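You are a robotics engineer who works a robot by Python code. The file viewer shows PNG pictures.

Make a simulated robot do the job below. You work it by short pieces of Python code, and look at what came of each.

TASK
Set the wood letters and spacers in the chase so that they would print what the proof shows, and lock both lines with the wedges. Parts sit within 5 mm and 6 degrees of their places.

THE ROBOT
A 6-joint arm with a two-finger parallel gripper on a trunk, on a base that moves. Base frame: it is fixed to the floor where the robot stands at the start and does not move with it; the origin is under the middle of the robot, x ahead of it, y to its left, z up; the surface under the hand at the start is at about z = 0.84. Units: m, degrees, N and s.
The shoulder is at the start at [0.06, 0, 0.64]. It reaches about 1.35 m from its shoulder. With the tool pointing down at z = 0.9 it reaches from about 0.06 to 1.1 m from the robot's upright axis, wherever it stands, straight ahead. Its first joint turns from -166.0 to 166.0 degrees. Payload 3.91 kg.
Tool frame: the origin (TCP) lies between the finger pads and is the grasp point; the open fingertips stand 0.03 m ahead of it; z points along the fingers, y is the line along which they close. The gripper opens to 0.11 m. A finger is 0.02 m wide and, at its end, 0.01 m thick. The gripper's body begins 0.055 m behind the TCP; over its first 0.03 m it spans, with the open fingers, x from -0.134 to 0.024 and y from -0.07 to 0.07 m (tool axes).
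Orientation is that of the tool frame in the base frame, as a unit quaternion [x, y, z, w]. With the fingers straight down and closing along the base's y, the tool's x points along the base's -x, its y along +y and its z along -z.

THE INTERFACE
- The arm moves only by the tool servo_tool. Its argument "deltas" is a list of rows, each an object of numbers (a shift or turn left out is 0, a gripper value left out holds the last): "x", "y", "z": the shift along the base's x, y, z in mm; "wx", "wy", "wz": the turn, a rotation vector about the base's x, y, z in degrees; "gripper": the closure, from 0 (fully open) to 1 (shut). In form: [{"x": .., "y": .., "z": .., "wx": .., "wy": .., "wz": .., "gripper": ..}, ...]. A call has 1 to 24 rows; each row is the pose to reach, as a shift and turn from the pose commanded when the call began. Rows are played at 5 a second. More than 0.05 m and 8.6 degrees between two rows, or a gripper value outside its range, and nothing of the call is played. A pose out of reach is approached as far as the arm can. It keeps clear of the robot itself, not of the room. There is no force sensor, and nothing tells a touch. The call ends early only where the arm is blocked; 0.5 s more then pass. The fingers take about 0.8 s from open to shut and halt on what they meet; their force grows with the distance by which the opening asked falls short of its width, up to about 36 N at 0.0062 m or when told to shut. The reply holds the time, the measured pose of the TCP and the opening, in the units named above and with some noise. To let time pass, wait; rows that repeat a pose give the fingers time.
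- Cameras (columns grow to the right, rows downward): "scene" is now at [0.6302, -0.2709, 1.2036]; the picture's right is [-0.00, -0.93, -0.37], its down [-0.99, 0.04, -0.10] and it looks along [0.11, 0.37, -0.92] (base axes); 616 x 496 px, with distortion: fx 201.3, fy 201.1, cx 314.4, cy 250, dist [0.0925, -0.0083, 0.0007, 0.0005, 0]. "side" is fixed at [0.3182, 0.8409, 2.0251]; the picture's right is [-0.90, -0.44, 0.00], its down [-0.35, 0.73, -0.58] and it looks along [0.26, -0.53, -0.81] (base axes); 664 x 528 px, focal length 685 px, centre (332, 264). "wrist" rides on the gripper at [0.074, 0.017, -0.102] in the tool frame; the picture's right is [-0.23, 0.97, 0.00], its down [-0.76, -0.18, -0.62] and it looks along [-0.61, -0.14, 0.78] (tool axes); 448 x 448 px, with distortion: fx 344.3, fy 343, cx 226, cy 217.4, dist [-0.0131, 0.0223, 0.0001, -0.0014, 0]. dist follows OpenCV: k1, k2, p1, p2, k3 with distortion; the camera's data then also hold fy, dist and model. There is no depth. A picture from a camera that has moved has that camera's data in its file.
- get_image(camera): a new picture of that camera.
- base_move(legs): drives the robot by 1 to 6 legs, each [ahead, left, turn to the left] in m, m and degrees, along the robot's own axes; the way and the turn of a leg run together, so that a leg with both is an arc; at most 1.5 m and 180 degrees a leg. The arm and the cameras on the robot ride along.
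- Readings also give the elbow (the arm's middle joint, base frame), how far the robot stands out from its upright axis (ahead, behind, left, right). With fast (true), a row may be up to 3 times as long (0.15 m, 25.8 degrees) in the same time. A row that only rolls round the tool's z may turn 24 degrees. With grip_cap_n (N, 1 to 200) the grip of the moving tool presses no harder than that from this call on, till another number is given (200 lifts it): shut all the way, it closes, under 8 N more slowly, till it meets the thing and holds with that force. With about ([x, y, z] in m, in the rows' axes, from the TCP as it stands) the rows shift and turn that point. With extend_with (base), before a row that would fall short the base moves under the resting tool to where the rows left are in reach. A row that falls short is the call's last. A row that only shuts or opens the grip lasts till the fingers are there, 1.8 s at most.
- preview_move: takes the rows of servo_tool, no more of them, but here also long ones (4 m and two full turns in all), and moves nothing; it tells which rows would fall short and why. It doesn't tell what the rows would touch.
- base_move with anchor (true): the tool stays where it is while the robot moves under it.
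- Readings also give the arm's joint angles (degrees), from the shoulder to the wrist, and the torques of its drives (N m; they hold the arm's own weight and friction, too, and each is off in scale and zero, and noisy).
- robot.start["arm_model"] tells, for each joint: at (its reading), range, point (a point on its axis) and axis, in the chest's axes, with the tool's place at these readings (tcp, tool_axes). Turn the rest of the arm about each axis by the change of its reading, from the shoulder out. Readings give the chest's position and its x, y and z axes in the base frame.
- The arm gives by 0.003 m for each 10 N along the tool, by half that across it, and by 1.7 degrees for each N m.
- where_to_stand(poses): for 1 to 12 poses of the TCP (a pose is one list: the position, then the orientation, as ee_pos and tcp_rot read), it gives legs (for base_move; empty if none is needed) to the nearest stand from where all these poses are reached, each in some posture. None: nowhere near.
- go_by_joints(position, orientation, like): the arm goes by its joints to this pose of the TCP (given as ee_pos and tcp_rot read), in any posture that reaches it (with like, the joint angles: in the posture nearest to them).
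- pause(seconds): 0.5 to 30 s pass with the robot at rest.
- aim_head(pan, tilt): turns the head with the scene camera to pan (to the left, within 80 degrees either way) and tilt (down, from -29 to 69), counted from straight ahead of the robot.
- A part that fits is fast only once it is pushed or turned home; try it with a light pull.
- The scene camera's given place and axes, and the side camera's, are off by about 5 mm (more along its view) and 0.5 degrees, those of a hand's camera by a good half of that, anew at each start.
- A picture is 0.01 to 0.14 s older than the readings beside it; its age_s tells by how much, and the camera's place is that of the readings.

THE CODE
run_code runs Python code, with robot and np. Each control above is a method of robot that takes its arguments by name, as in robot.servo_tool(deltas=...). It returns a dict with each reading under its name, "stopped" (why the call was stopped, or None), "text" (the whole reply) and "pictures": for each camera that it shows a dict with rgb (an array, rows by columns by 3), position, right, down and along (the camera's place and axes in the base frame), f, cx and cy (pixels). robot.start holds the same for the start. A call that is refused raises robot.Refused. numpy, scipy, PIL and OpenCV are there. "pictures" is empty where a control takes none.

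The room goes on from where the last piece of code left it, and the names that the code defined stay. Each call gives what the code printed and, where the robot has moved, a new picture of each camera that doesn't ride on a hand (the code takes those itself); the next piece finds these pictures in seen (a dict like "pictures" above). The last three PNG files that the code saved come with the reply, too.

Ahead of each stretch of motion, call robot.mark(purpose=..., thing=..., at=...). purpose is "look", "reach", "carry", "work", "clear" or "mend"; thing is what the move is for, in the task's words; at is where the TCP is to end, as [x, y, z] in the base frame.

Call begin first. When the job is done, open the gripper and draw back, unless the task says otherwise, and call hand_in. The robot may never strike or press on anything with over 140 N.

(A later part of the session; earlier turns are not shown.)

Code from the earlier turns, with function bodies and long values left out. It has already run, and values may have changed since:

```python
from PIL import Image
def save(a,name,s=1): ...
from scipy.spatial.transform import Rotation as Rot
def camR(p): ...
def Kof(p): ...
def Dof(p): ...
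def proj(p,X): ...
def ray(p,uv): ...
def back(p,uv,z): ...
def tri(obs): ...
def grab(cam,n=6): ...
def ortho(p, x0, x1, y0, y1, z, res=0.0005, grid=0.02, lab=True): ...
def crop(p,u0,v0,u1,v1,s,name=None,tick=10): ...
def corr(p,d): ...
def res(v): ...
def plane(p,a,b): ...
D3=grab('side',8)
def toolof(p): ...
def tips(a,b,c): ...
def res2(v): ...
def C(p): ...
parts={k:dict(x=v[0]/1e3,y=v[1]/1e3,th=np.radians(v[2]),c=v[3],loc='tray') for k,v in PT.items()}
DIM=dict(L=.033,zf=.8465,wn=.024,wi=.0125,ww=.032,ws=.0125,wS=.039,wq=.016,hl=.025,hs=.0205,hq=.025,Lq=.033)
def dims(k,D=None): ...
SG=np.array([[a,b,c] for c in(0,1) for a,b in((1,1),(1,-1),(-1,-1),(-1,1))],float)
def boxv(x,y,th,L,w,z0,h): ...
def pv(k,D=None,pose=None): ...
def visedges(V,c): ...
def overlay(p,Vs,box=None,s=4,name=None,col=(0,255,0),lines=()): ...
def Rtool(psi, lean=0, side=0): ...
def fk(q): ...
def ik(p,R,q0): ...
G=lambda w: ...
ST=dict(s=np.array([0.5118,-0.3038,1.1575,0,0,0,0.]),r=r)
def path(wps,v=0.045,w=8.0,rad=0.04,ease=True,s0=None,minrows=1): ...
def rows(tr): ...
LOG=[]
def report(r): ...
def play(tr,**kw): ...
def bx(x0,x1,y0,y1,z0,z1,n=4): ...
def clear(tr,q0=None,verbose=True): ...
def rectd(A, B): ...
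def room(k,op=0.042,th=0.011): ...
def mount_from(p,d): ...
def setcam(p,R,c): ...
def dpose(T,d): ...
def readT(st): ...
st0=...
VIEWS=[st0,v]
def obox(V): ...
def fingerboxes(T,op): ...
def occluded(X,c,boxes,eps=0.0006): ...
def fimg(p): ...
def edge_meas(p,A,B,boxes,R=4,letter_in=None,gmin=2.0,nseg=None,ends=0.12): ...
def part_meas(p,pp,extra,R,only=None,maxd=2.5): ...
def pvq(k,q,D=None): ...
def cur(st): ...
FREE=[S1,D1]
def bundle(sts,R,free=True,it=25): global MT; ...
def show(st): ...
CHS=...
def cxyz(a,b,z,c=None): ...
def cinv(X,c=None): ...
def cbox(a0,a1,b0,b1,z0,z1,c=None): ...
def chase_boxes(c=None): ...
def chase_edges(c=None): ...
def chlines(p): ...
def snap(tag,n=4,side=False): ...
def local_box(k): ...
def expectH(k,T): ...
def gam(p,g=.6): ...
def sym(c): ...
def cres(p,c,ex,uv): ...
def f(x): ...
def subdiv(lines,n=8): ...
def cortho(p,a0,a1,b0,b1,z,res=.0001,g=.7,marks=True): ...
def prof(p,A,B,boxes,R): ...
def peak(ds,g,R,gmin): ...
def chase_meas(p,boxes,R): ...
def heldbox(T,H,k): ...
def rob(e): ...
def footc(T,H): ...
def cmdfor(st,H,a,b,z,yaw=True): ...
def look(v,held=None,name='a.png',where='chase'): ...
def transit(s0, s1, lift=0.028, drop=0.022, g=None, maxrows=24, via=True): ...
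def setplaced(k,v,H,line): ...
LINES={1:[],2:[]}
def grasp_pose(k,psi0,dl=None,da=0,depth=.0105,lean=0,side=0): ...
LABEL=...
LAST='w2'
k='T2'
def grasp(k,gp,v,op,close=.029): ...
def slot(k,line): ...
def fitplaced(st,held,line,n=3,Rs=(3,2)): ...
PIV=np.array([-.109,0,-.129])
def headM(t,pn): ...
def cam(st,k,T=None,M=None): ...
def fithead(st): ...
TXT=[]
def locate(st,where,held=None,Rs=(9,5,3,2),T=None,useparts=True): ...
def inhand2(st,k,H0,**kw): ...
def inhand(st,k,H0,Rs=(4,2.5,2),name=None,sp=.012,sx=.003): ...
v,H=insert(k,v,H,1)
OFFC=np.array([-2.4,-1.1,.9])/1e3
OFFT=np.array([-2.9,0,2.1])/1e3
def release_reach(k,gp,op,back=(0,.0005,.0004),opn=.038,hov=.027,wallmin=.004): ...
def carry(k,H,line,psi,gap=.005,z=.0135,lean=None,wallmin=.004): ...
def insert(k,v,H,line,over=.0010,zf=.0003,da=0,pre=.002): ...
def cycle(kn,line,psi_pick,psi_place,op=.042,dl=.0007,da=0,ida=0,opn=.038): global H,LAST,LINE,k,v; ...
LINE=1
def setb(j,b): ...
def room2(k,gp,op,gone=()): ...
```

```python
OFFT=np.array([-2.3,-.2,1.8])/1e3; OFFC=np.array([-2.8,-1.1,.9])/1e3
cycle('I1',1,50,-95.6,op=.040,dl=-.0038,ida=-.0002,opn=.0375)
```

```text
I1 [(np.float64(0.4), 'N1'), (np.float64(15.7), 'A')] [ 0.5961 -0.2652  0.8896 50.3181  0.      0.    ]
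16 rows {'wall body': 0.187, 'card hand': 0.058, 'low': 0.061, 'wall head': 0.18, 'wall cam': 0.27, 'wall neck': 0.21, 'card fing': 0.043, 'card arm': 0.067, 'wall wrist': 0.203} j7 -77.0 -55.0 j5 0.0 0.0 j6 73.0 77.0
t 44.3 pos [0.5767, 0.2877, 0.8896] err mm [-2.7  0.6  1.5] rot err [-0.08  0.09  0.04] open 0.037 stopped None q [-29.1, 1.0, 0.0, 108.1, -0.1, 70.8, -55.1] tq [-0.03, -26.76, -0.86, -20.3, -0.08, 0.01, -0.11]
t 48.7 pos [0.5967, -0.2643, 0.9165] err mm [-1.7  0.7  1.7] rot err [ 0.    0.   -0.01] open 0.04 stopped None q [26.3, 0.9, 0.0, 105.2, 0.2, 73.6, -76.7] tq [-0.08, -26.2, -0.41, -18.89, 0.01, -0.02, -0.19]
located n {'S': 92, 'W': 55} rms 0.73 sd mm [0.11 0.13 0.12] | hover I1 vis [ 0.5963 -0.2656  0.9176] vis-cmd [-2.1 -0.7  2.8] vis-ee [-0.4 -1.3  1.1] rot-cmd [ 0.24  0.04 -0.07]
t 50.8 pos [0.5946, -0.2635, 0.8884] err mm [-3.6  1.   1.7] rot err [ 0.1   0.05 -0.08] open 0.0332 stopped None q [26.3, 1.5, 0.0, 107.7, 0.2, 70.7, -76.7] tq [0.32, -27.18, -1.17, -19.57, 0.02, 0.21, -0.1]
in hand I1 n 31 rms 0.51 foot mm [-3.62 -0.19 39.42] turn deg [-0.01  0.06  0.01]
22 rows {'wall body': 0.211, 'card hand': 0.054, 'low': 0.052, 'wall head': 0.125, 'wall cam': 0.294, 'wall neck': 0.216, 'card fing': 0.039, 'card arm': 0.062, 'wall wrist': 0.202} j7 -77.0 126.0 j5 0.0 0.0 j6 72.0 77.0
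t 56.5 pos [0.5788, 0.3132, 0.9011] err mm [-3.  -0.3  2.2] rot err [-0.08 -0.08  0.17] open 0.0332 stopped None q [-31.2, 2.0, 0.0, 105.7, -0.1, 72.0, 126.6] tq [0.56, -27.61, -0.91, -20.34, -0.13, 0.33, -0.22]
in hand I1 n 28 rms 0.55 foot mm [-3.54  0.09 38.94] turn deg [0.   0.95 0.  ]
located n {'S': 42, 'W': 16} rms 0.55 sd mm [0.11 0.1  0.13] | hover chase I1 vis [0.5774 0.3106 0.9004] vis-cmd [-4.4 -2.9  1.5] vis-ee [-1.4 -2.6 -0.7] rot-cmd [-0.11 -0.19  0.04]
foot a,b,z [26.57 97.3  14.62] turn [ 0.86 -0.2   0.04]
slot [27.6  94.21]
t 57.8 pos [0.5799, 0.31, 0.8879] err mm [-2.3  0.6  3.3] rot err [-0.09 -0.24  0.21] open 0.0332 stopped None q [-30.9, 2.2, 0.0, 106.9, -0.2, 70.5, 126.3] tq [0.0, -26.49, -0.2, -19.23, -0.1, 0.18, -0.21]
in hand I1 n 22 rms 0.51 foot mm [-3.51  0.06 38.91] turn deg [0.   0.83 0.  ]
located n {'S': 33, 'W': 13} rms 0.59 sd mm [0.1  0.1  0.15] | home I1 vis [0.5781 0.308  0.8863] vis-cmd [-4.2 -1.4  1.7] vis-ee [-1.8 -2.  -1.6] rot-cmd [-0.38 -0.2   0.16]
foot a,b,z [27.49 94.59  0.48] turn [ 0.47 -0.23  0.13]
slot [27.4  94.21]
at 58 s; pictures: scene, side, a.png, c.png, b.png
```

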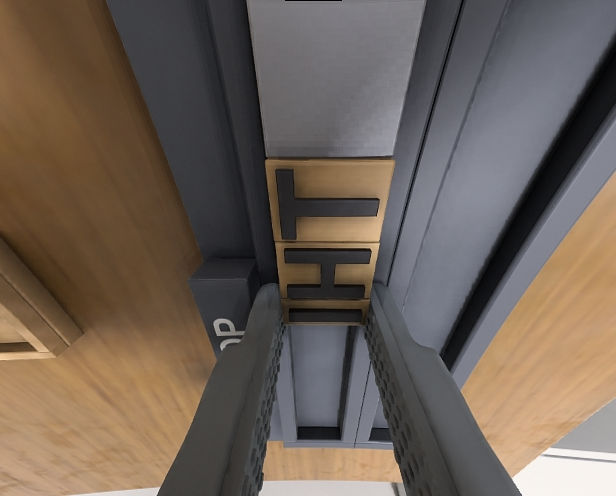

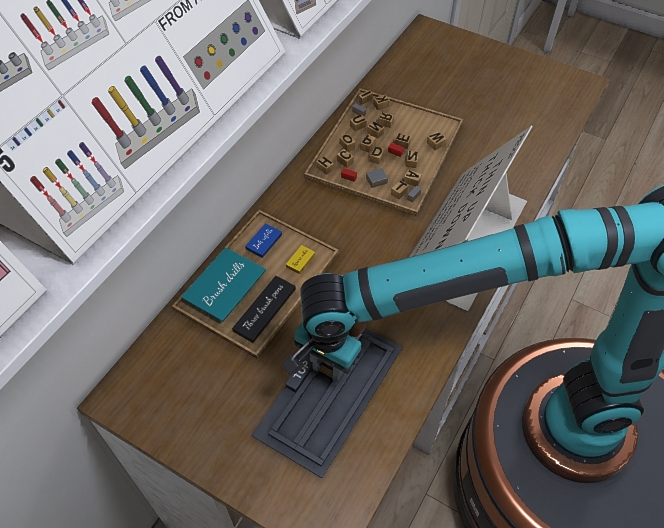

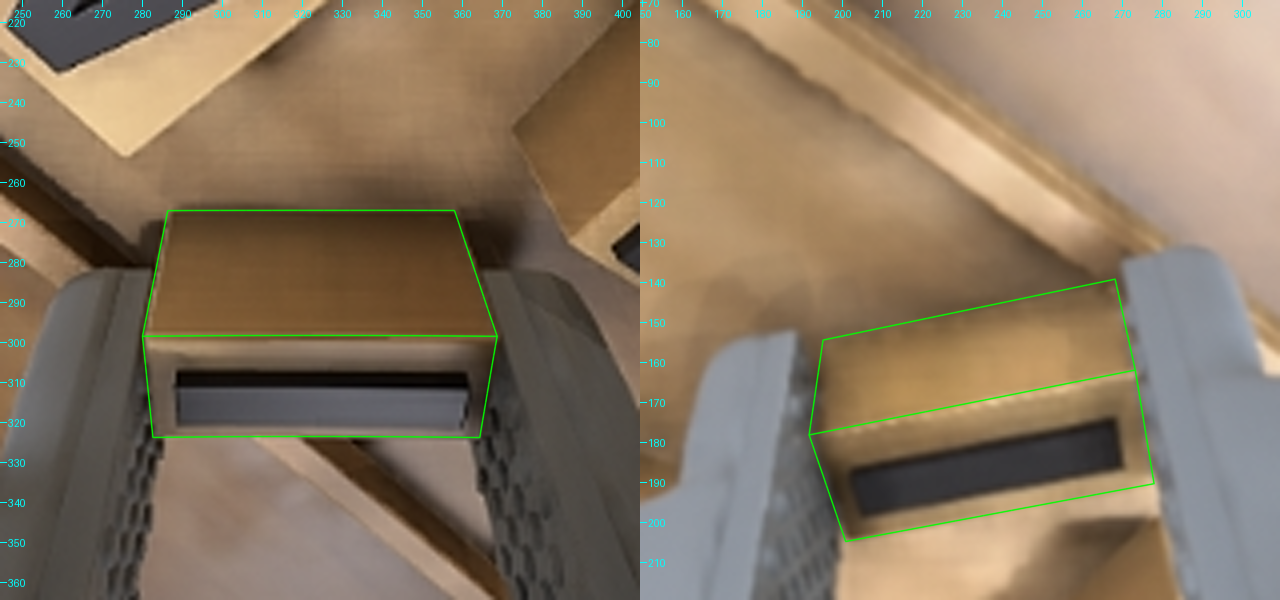

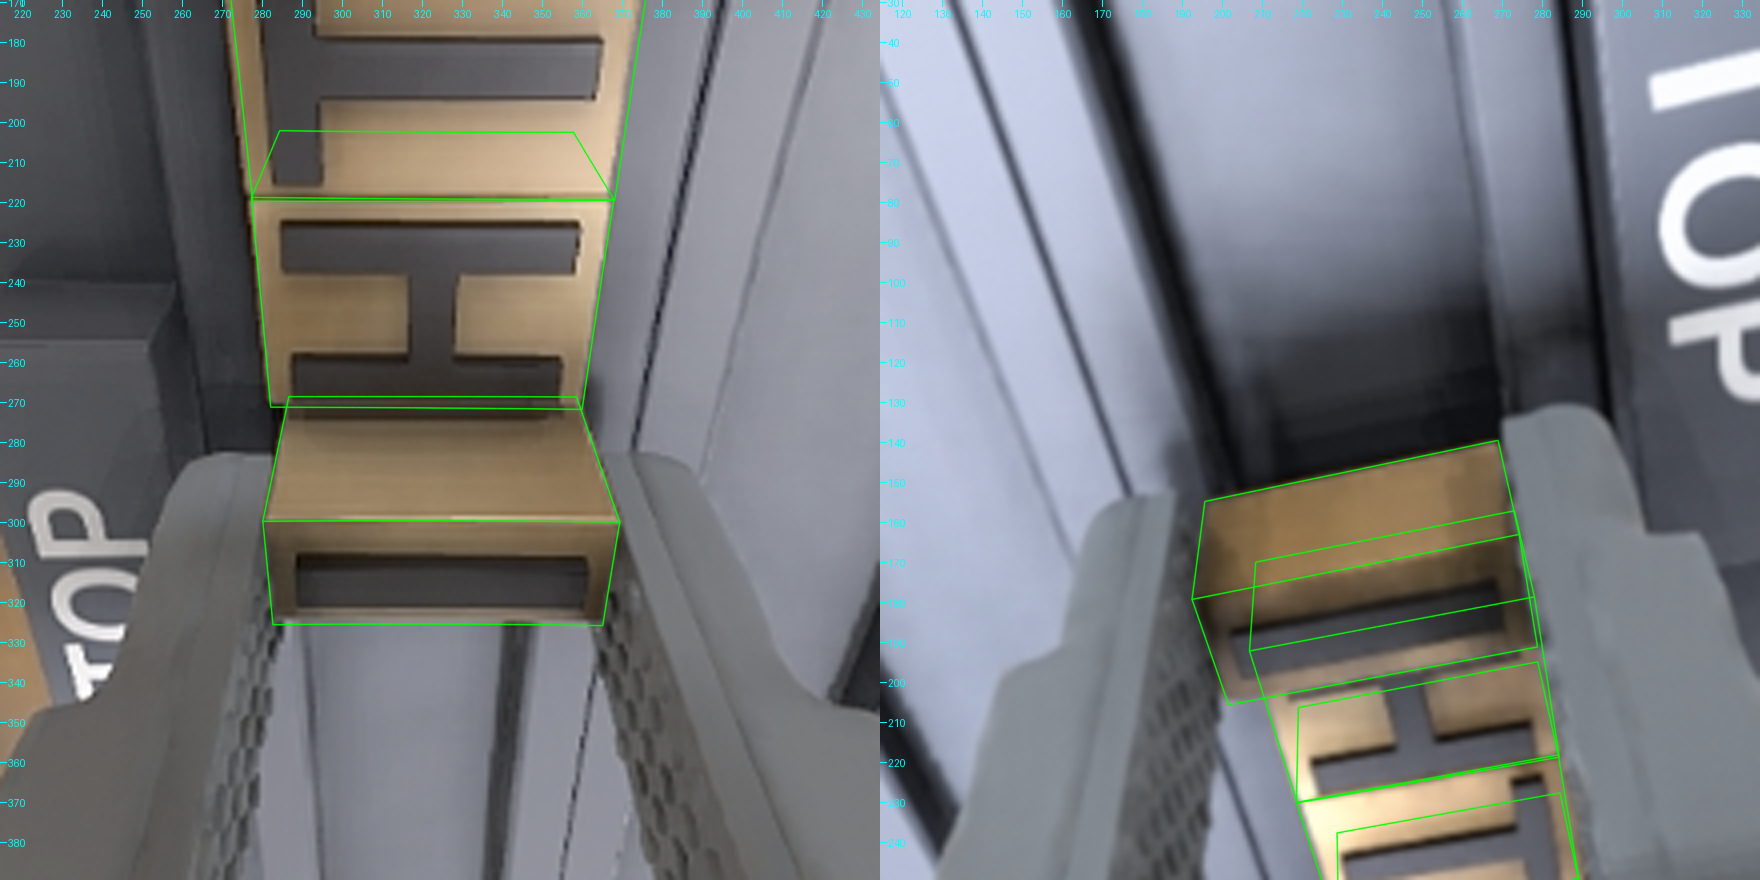

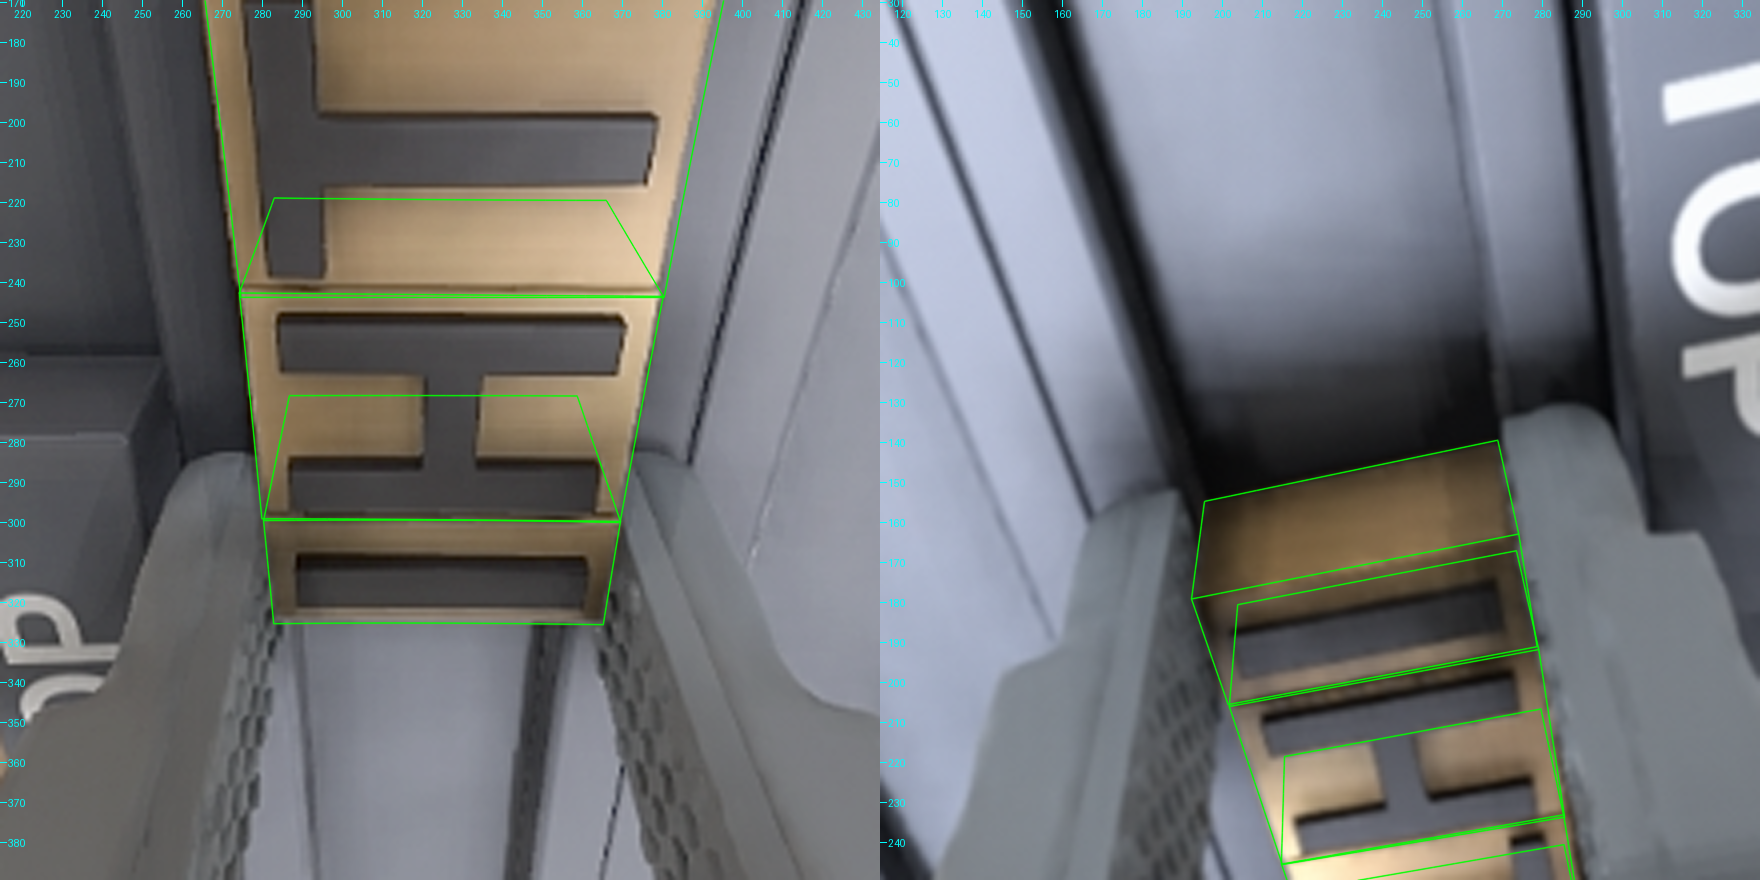

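```python
OFFC=np.array([-3.2,-1.7,1.1])/1e3
insert.__defaults__=(.0017,.0003,0,.002)
cycle('N1',1,19,84.4,op=.042,dl=.0007,ida=-.0002,opn=.0375)
```

```text
N1 [(np.float64(8.7), 'E'), (np.float64(12.2), 'A')] [ 0.6426 -0.2753  0.8896 15.9398  0.      0.    ]
17 rows {'wall body': 0.187, 'card hand': 0.083, 'low': 0.059, 'wall head': 0.103, 'wall cam': 0.276, 'wall neck': 0.189, 'card fing': 0.075, 'card arm': 0.078, 'wall wrist': 0.18} j7 -41.0 126.0 j5 0.0 0.0 j6 73.0 77.0
t 58.8 pos [0.5813, 0.3097, 0.8861] err mm [-1.  -0.2  1.1] rot err [-0.09 -0.24 -0.2 ] open 0.0368 stopped None q [-31.0, 2.4, 0.0, 106.8, -0.2, 70.6, 126.9] tq [0.18, -27.82, -0.62, -19.15, -0.27, -0.06, -0.04]
t 63.4 pos [0.6422, -0.274, 0.9154] err mm [-2.7  1.1  0.6] rot err [-0.16  0.32  0.04] open 0.042 stopped None q [25.1, 5.3, 0.0, 100.3, -0.2, 74.3, -40.9] tq [0.39, -30.82, -1.54, -19.92, -0.06, -0.11, -0.09]
located n {'S': 112, 'W': 85} rms 0.6 sd mm [0.09 0.09 0.08] | hover N1 vis [ 0.6432 -0.2757  0.9165] vis-cmd [-1.7 -0.6  1.8] vis-ee [ 1.  -1.7  1.1] rot-cmd [-0.23  0.07 -0.13]
t 65.1 pos [0.6423, -0.2742, 0.8905] err mm [-1.9  0.5  2.7] rot err [-0.16  0.32 -0.2 ] open 0.033 stopped None q [25.2, 5.8, 0.0, 102.5, -0.2, 71.7, -41.0] tq [-0.99, -31.33, -1.32, -20.41, -0.04, 0.01, -0.13]
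in hand N1 n 31 rms 0.57 foot mm [ 0.62  0.31 39.78] turn deg [ 0.02 -0.78 -0.01]
17 rows {'wall body': 0.178, 'card hand': 0.08, 'low': 0.052, 'wall head': 0.104, 'wall cam': 0.276, 'wall neck': 0.188, 'card fing': 0.081, 'card arm': 0.074, 'wall wrist': 0.181} j7 -52.0 -41.0 j5 0.0 0.0 j6 72.0 77.0
t 69.6 pos [0.5815, 0.3307, 0.9002] err mm [-2.4  0.4  1.1] rot err [0.01 0.16 0.03] open 0.0332 stopped None q [-32.6, 3.2, 0.0, 104.4, 0.0, 72.2, -51.8] tq [0.67, -29.28, -0.53, -20.16, -0.03, -0.14, -0.2]
in hand N1 n 31 rms 0.76 foot mm [-0.2  -0.2  40.56] turn deg [-0.01 -0.47  0.01]
located n {'S': 42, 'W': 22} rms 0.66 sd mm [0.12 0.14 0.11] | hover chase N1 vis [0.5789 0.3301 0.8996] vis-cmd [-5.  -0.1  0.5] vis-ee [-2.6 -0.6 -0.6] rot-cmd [ 0.12  0.18 -0.07]
foot a,b,z [ 26.02 120.71  12.11] turn [ 0.57  0.2  -0.1 ]
slot [ 27.6  113.44]
t 70.8 pos [0.5819, 0.3235, 0.8885] err mm [-2.5  2.3  1.2] rot err [ 0.16 -0.01 -0.07] open 0.0332 stopped None q [-31.8, 3.0, 0.0, 105.8, 0.2, 70.9, -52.7] tq [4.09, -28.14, -0.86, -19.11, -0.89, 0.7, -0.1]
in hand N1 n 23 rms 0.85 foot mm [-0.   -0.42 40.9 ] turn deg [-0.02 -0.86  0.01]
located n {'S': 38, 'W': 20} rms 0.65 sd mm [0.11 0.12 0.1 ] | home N1 vis [0.5793 0.3221 0.8893] vis-cmd [-5.1  0.9  2. ] vis-ee [-2.6 -1.4  0.8] rot-cmd [ 0.28  0.05 -0.16]
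foot a,b,z [ 27.51 112.66   1.51] turn [ 1.14  0.1  -0.08]
slot [ 27.4  113.44]
at 71 s; pictures: scene, side, a.png, c.png, b.png
```

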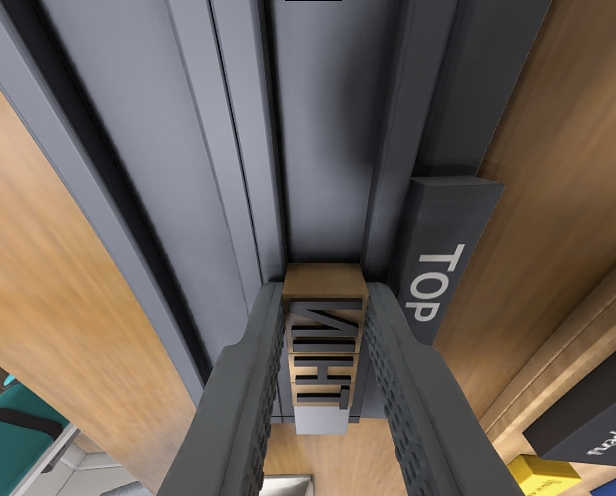

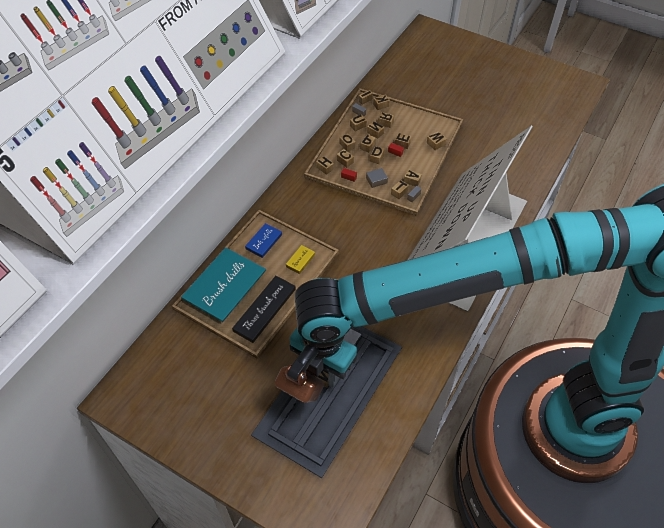

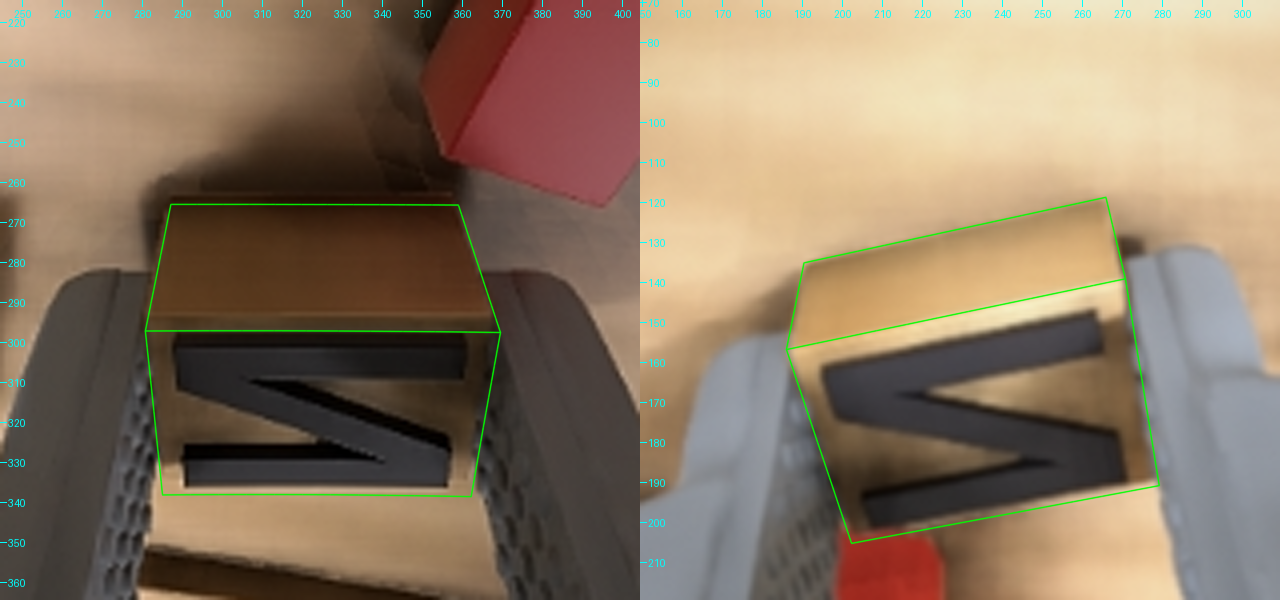

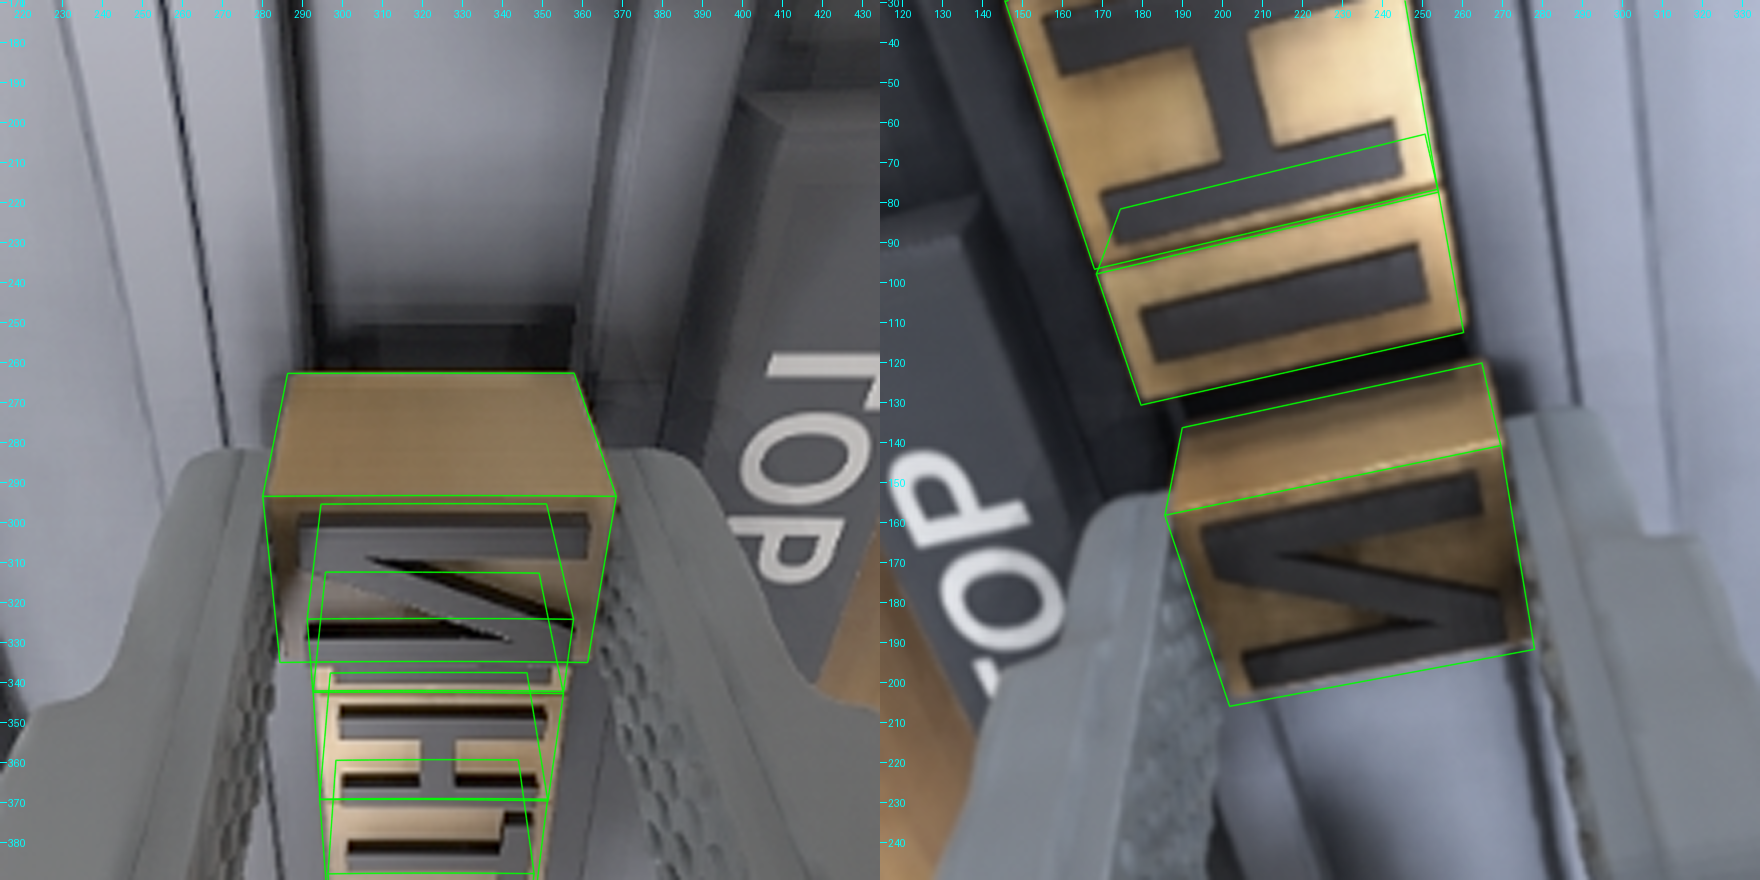

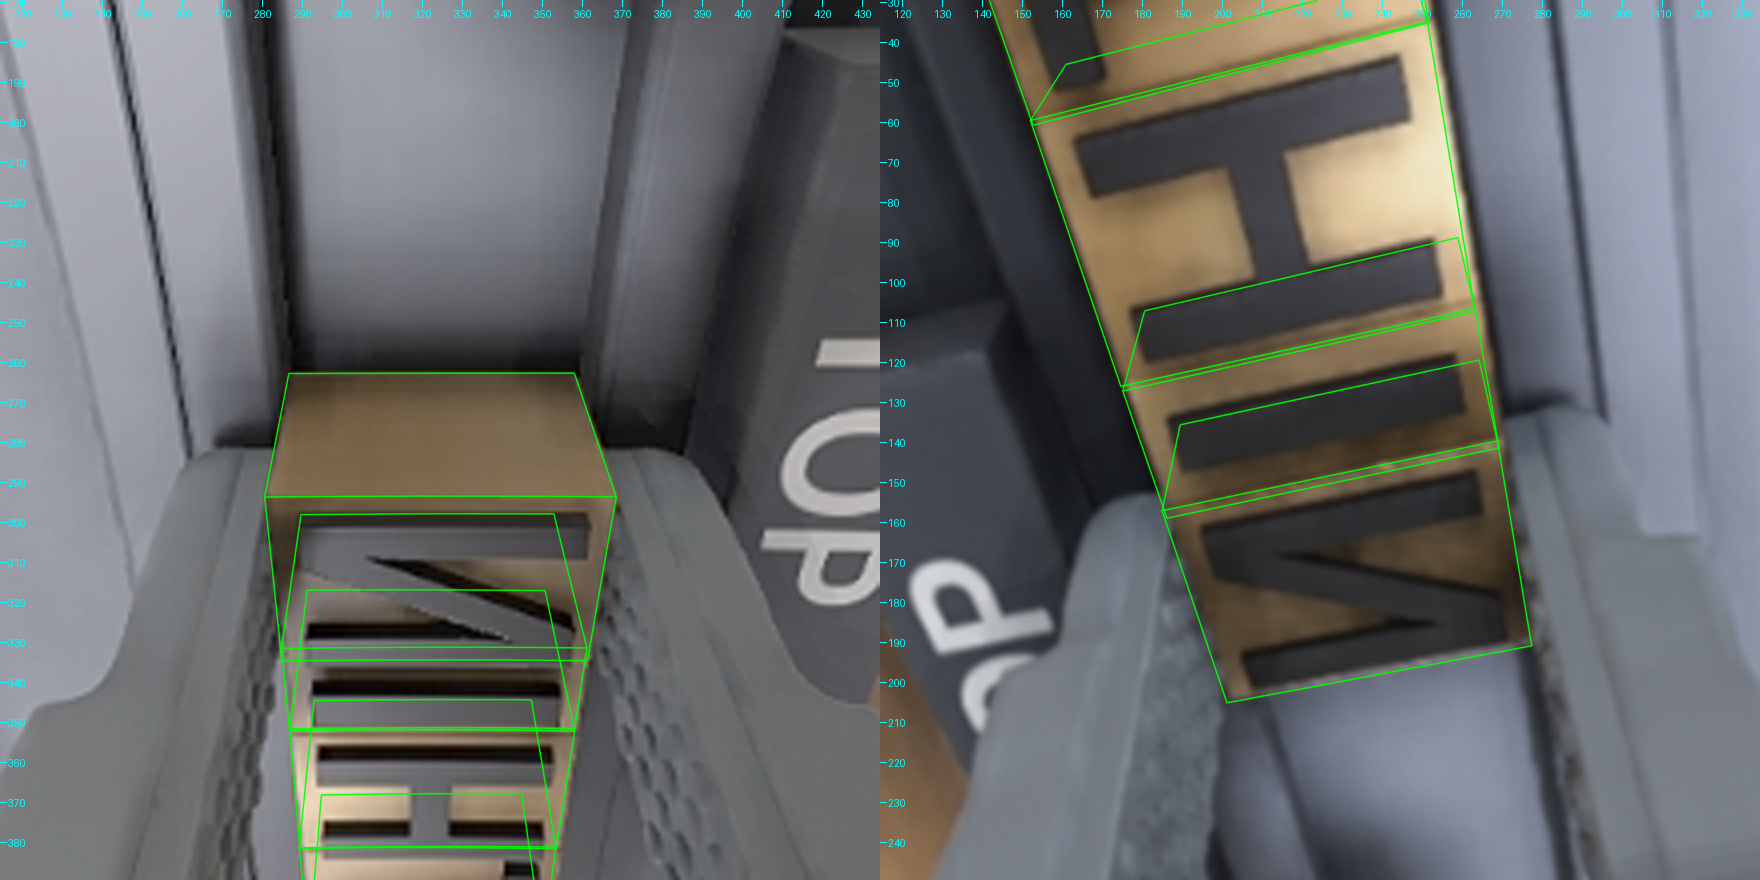

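```python
DIM.update(wn=.02375,wi=.0137,ww=.0316,ws=.0137,wS=.0395)
def restack(line,b0=.0002):
    b=b0
    for j in LINES[line]: setb(j,b+dims(j)[1]/2); b+=dims(j)[1]
    return b
_setplaced=setplaced
def setplaced(k,v,H,line):
    _setplaced(k,v,H,line); q=parts[k]; b=cinv([q['x'],q['y'],0])[1]; e=restack(line); print('placed',k,'b',round(b*1e3,1),'stack',round((e-dims(k)[1]/2)*1e3,1))
OFFC=np.array([-5,-1.5,1.])/1e3
cycle('n1',1,-13,-95.6,op=.040,dl=-.004,ida=-.0002,opn=.0375)
```

```text
placed N1 b 112.7 stack 112.8
n1 [(np.float64(0.9), 'A'), (np.float64(10.8), 'T1')] [  0.5938  -0.1773   0.8896 -13.4869   0.       0.    ]
16 rows {'wall body': 0.205, 'card hand': 0.044, 'low': 0.06, 'wall head': 0.127, 'wall cam': 0.304, 'wall neck': 0.211, 'card fing': 0.054, 'card arm': 0.063, 'wall wrist': 0.205} j7 -53.0 -5.0 j5 0.0 0.0 j6 73.0 77.0
t 71.6 pos [0.5819, 0.3222, 0.8882] err mm [-2.6  0.5  0.5] rot err [ 0.17  0.15 -0.07] open 0.037 stopped None q [-31.6, 3.0, 0.0, 105.8, 0.3, 71.0, -52.9] tq [0.11, -29.02, -1.1, -20.4, 0.03, -0.06, -0.12]
t 76.0 pos [0.5961, -0.1759, 0.917] err mm [-0.   1.2  2.2] rot err [-0.01 -0.11  0.16] open 0.04 stopped None q [18.3, -2.3, 0.0, 108.7, 0.0, 73.4, -5.0] tq [0.34, -23.51, -0.91, -20.4, -0.06, 0.02, -0.07]
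located n {'S': 52, 'W': 38} rms 0.61 sd mm [0.14 0.12 0.14] | hover n1 vis [ 0.596  -0.1786  0.918 ] vis-cmd [-0.2 -1.5  3.3] vis-ee [-0.1 -2.7  1. ] rot-cmd [-0.19 -0.09  0.3 ]
t 77.7 pos [0.5923, -0.1747, 0.8883] err mm [-1.7  1.1  2. ] rot err [0.13 0.1  0.  ] open 0.0332 stopped None q [18.3, -2.0, 0.0, 111.5, 0.1, 70.5, -4.5] tq [0.7, -22.82, -0.59, -20.4, 0.02, 0.04, -0.21]
in hand n1 n 33 rms 0.53 foot mm [-5.52 -0.11 40.05] turn deg [-0.   -0.28  0.  ]
15 rows {'wall body': 0.198, 'card hand': 0.038, 'low': 0.052, 'wall head': 0.134, 'wall cam': 0.272, 'wall neck': 0.209, 'card fing': 0.049, 'card arm': 0.057, 'wall wrist': 0.205} j7 -5.0 129.0 j5 0.0 0.0 j6 72.0 77.0
t 81.9 pos [0.5849, 0.3553, 0.9023] err mm [-2.9  2.4  2.9] rot err [ 0.08 -0.08  0.01] open 0.0327 stopped None q [-34.1, 4.6, 0.0, 102.6, 0.0, 72.5, 129.7] tq [0.5, -29.35, -0.33, -19.62, -0.19, 0.18, -0.09]
in hand n1 n 29 rms 0.66 foot mm [-5.5  -0.18 39.99] turn deg [0.   0.16 0.  ]
located n {'S': 46, 'W': 20} rms 0.72 sd mm [0.13 0.09 0.14] | hover chase n1 vis [0.5833 0.3521 0.9005] vis-cmd [-4.5 -0.8  1.1] vis-ee [-1.6 -3.2 -1.8] rot-cmd [-0.25 -0.16 -0.01]
foot a,b,z [ 28.12 137.07  13.7 ] turn [-0.07 -0.18 -0.01]
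slot [ 27.6 131.5]
t 83.1 pos [0.5846, 0.3482, 0.8885] err mm [-1.7  2.4  2.5] rot err [ 0.22 -0.42  0.08] open 0.0327 stopped None q [-33.6, 4.3, 0.0, 104.5, 0.0, 70.5, 129.1] tq [1.18, -30.39, -1.38, -16.69, -0.4, 1.7, -0.08]
in hand n1 n 14 rms 0.39 foot mm [-5.42 -0.04 39.93] turn deg [ 0.01  0.03 -0.  ]
located n {'S': 38, 'W': 16} rms 0.73 sd mm [0.11 0.08 0.14] | home n1 vis [0.582  0.346  0.8869] vis-cmd [-4.4  0.2  0.8] vis-ee [-2.6 -2.2 -1.6] rot-cmd [-0.03 -0.37  0.01]
foot a,b,z [ 27.69 131.07   0.06] turn [ 0.03 -0.36  0.03]
slot [ 27.4 131.5]
at 83 s; pictures: scene, side, a.png, c.png, b.png
```

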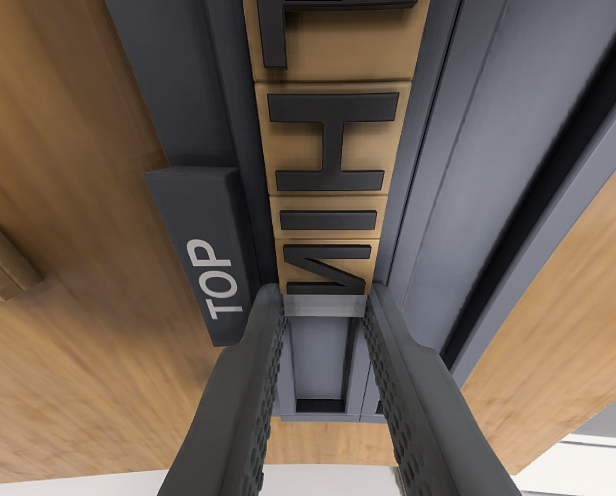

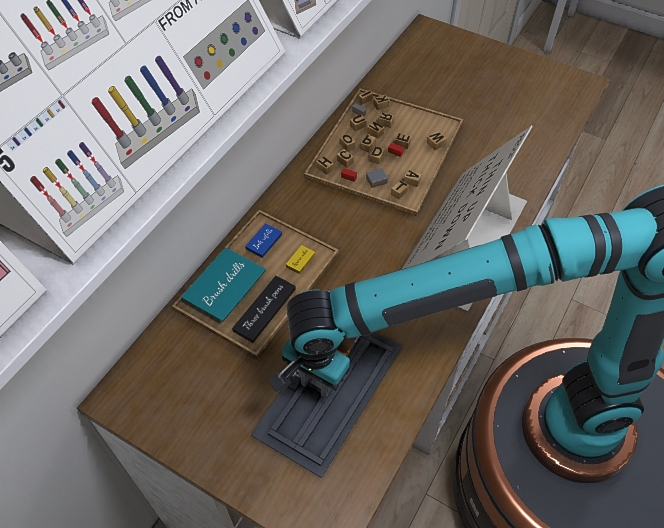

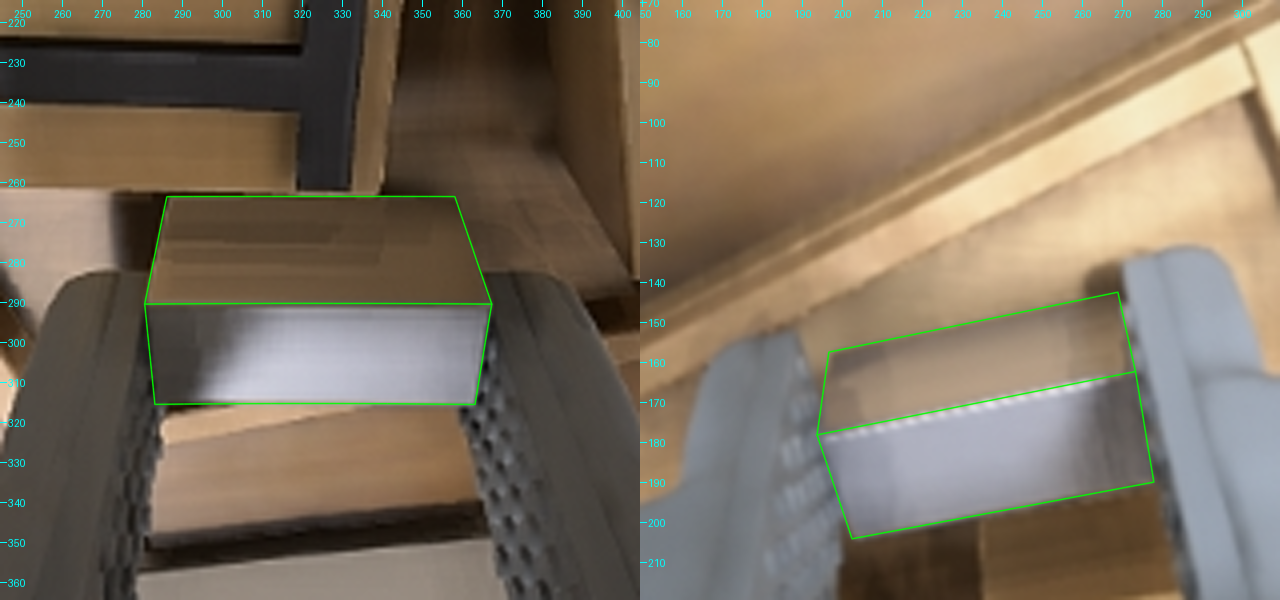

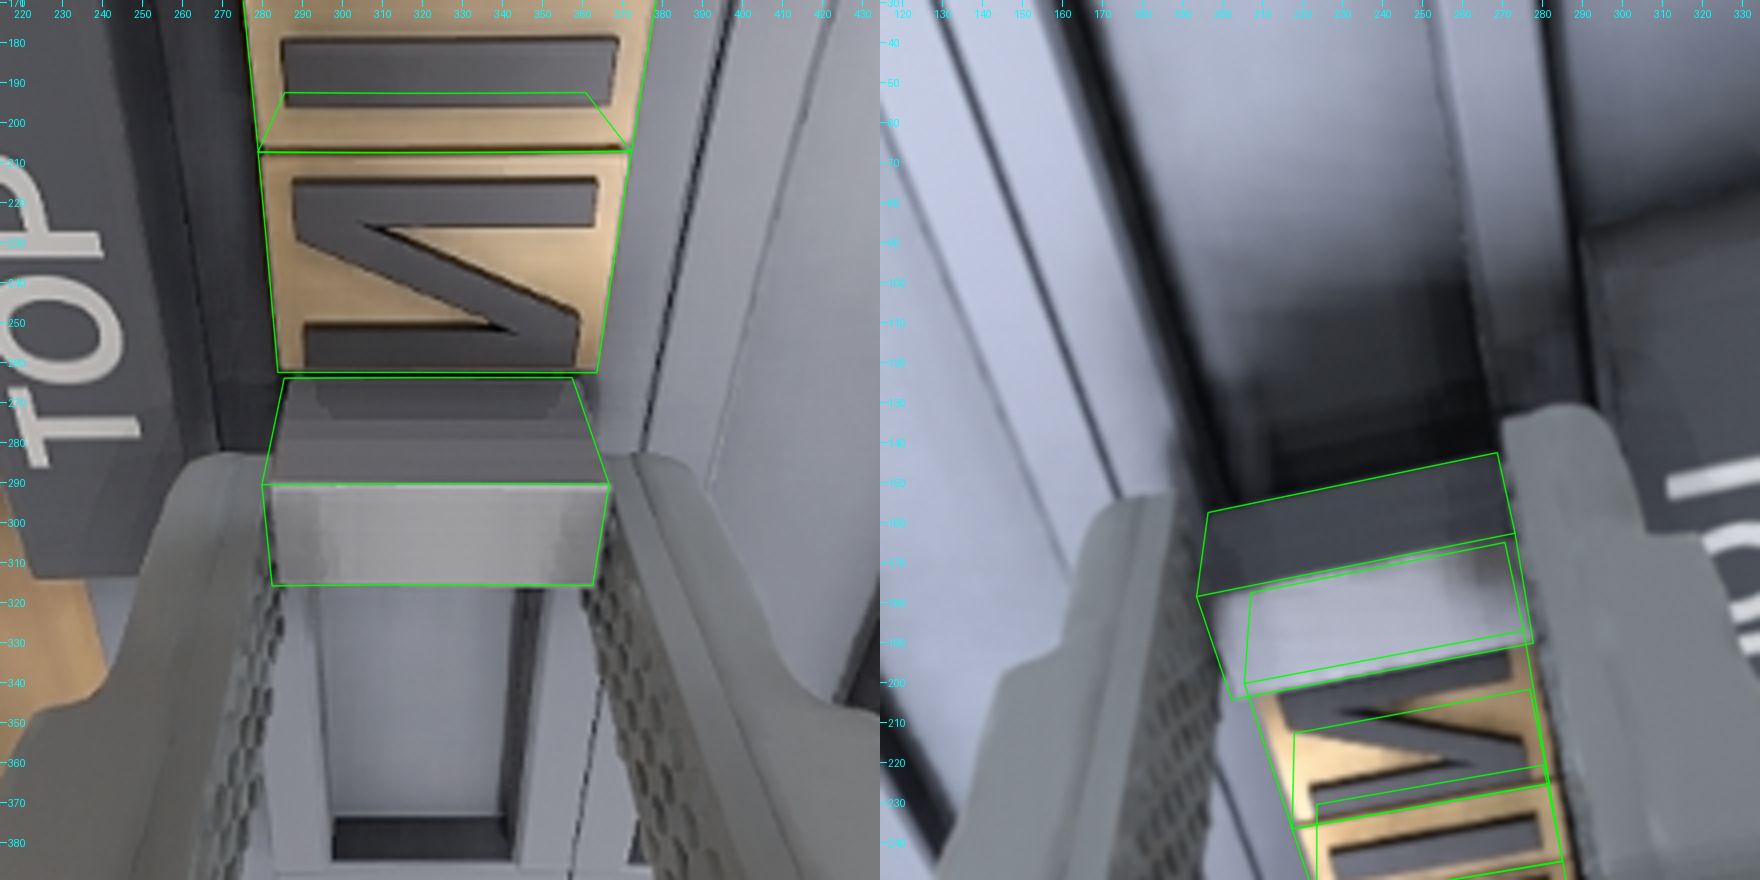

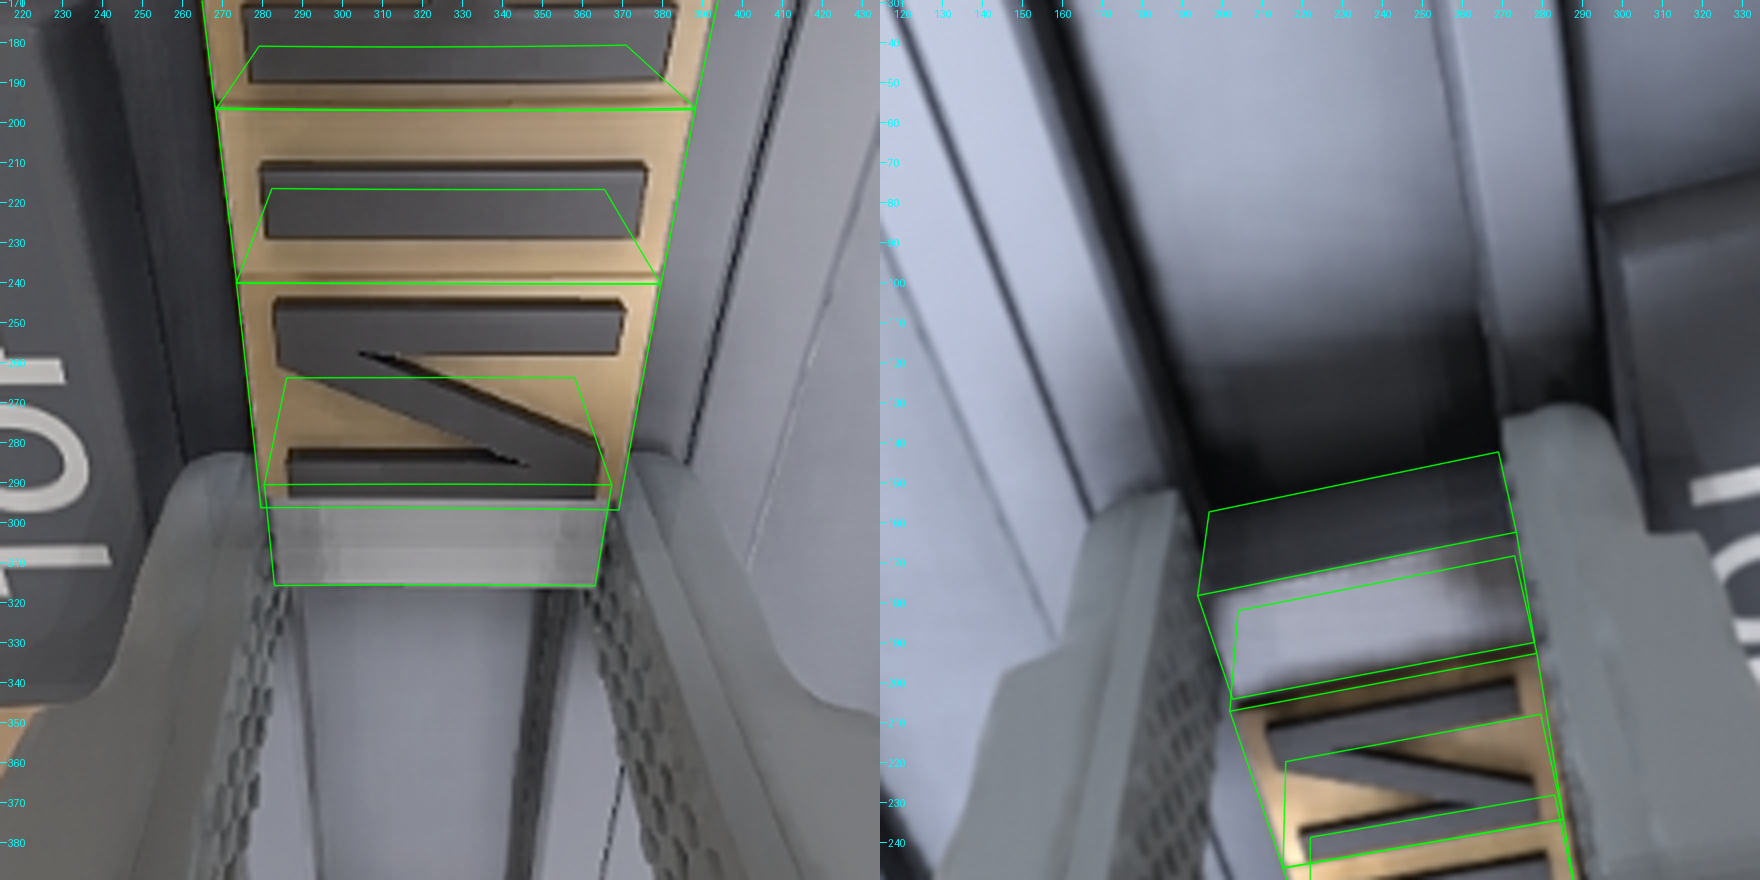

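```python
def tb(x0,x1,y0,y1,z0,z1): return np.stack([x0+(SG[:,0]+1)/2*(x1-x0),y0+(SG[:,1]+1)/2*(y1-y0),z0+SG[:,2]*(z1-z0)],1)
HB={'body':tb(-.025,.025,-.057,.057,-.11,-.055),'cam':tb(.058,.098,.002,.034,-.128,-.088),'neck':tb(-.036,.036,-.036,.036,-.19,-.11)}
Rh=Rot.from_euler('y',30,degrees=True).as_matrix()
HB['head']=tb(-.02,.02,-.03,.03,-.02,.102)@Rh.T+PIV
Dn=grab('side',6); ims=[]
def sidecam(p): return setcam(p,camR(FREE[1]),FREE[1]['position'])
for p,T in((D3,st0['T']),(VIEWS[1]['D'],VIEWS[1]['T']),(VIEWS[3]['D'],VIEWS[3]['T'])):
    p=sidecam(p); u=proj(p,T[1]+T[0]@[0,0,-.09]).round().astype(int); u[1]=max(u[1],60)
    ims.append(overlay(gam(p),[B@T[0].T+T[1] for B in HB.values()],(u[0]-60,u[1]-60,u[0]+60,u[1]+60),5))
Image.fromarray(np.hstack(ims)).save('a.png')
print([(l[1]['stands out'],l[1]['ee_pos'],l[0][-1][3].round()) for l in LOG if l[1]['ee_pos'][1]<0])
```

```text
[([0.762, 0.305, 0.305, 0.51], [0.6696, -0.4015, 0.946], np.float64(-54.0)), ([0.765, 0.305, 0.305, 0.508], [0.6721, -0.3993, 0.889], np.float64(-54.0)), ([0.79, 0.305, 0.305, 0.538], [0.729, -0.4235, 0.9168], np.float64(-105.0)), ([0.793, 0.305, 0.305, 0.539], [0.7294, -0.425, 0.8881], np.float64(-106.0)), ([0.711, 0.305, 0.305, 0.473], [0.6123, -0.4087, 0.915], np.float64(47.0)), ([0.71, 0.305, 0.305, 0.475], [0.6109, -0.41, 0.8911], np.float64(47.0)), ([0.692, 0.305, 0.305, 0.333], [0.5967, -0.2643, 0.9165], np.float64(50.0)), ([0.692, 0.305, 0.305, 0.333], [0.5946, -0.2635, 0.8884], np.float64(50.0)), ([0.758, 0.305, 0.305, 0.335], [0.6422, -0.274, 0.9154], np.float64(16.0)), ([0.758, 0.305, 0.305, 0.336], [0.6423, -0.2742, 0.8905], np.float64(16.0)), ([0.709, 0.305, 0.305, 0.305], [0.5961, -0.1759, 0.917], np.float64(-13.0)), ([0.705, 0.305, 0.305, 0.305], [0.5923, -0.1747, 0.8883], np.float64(-14.0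))]
at 83 s; pictures: a.png
```

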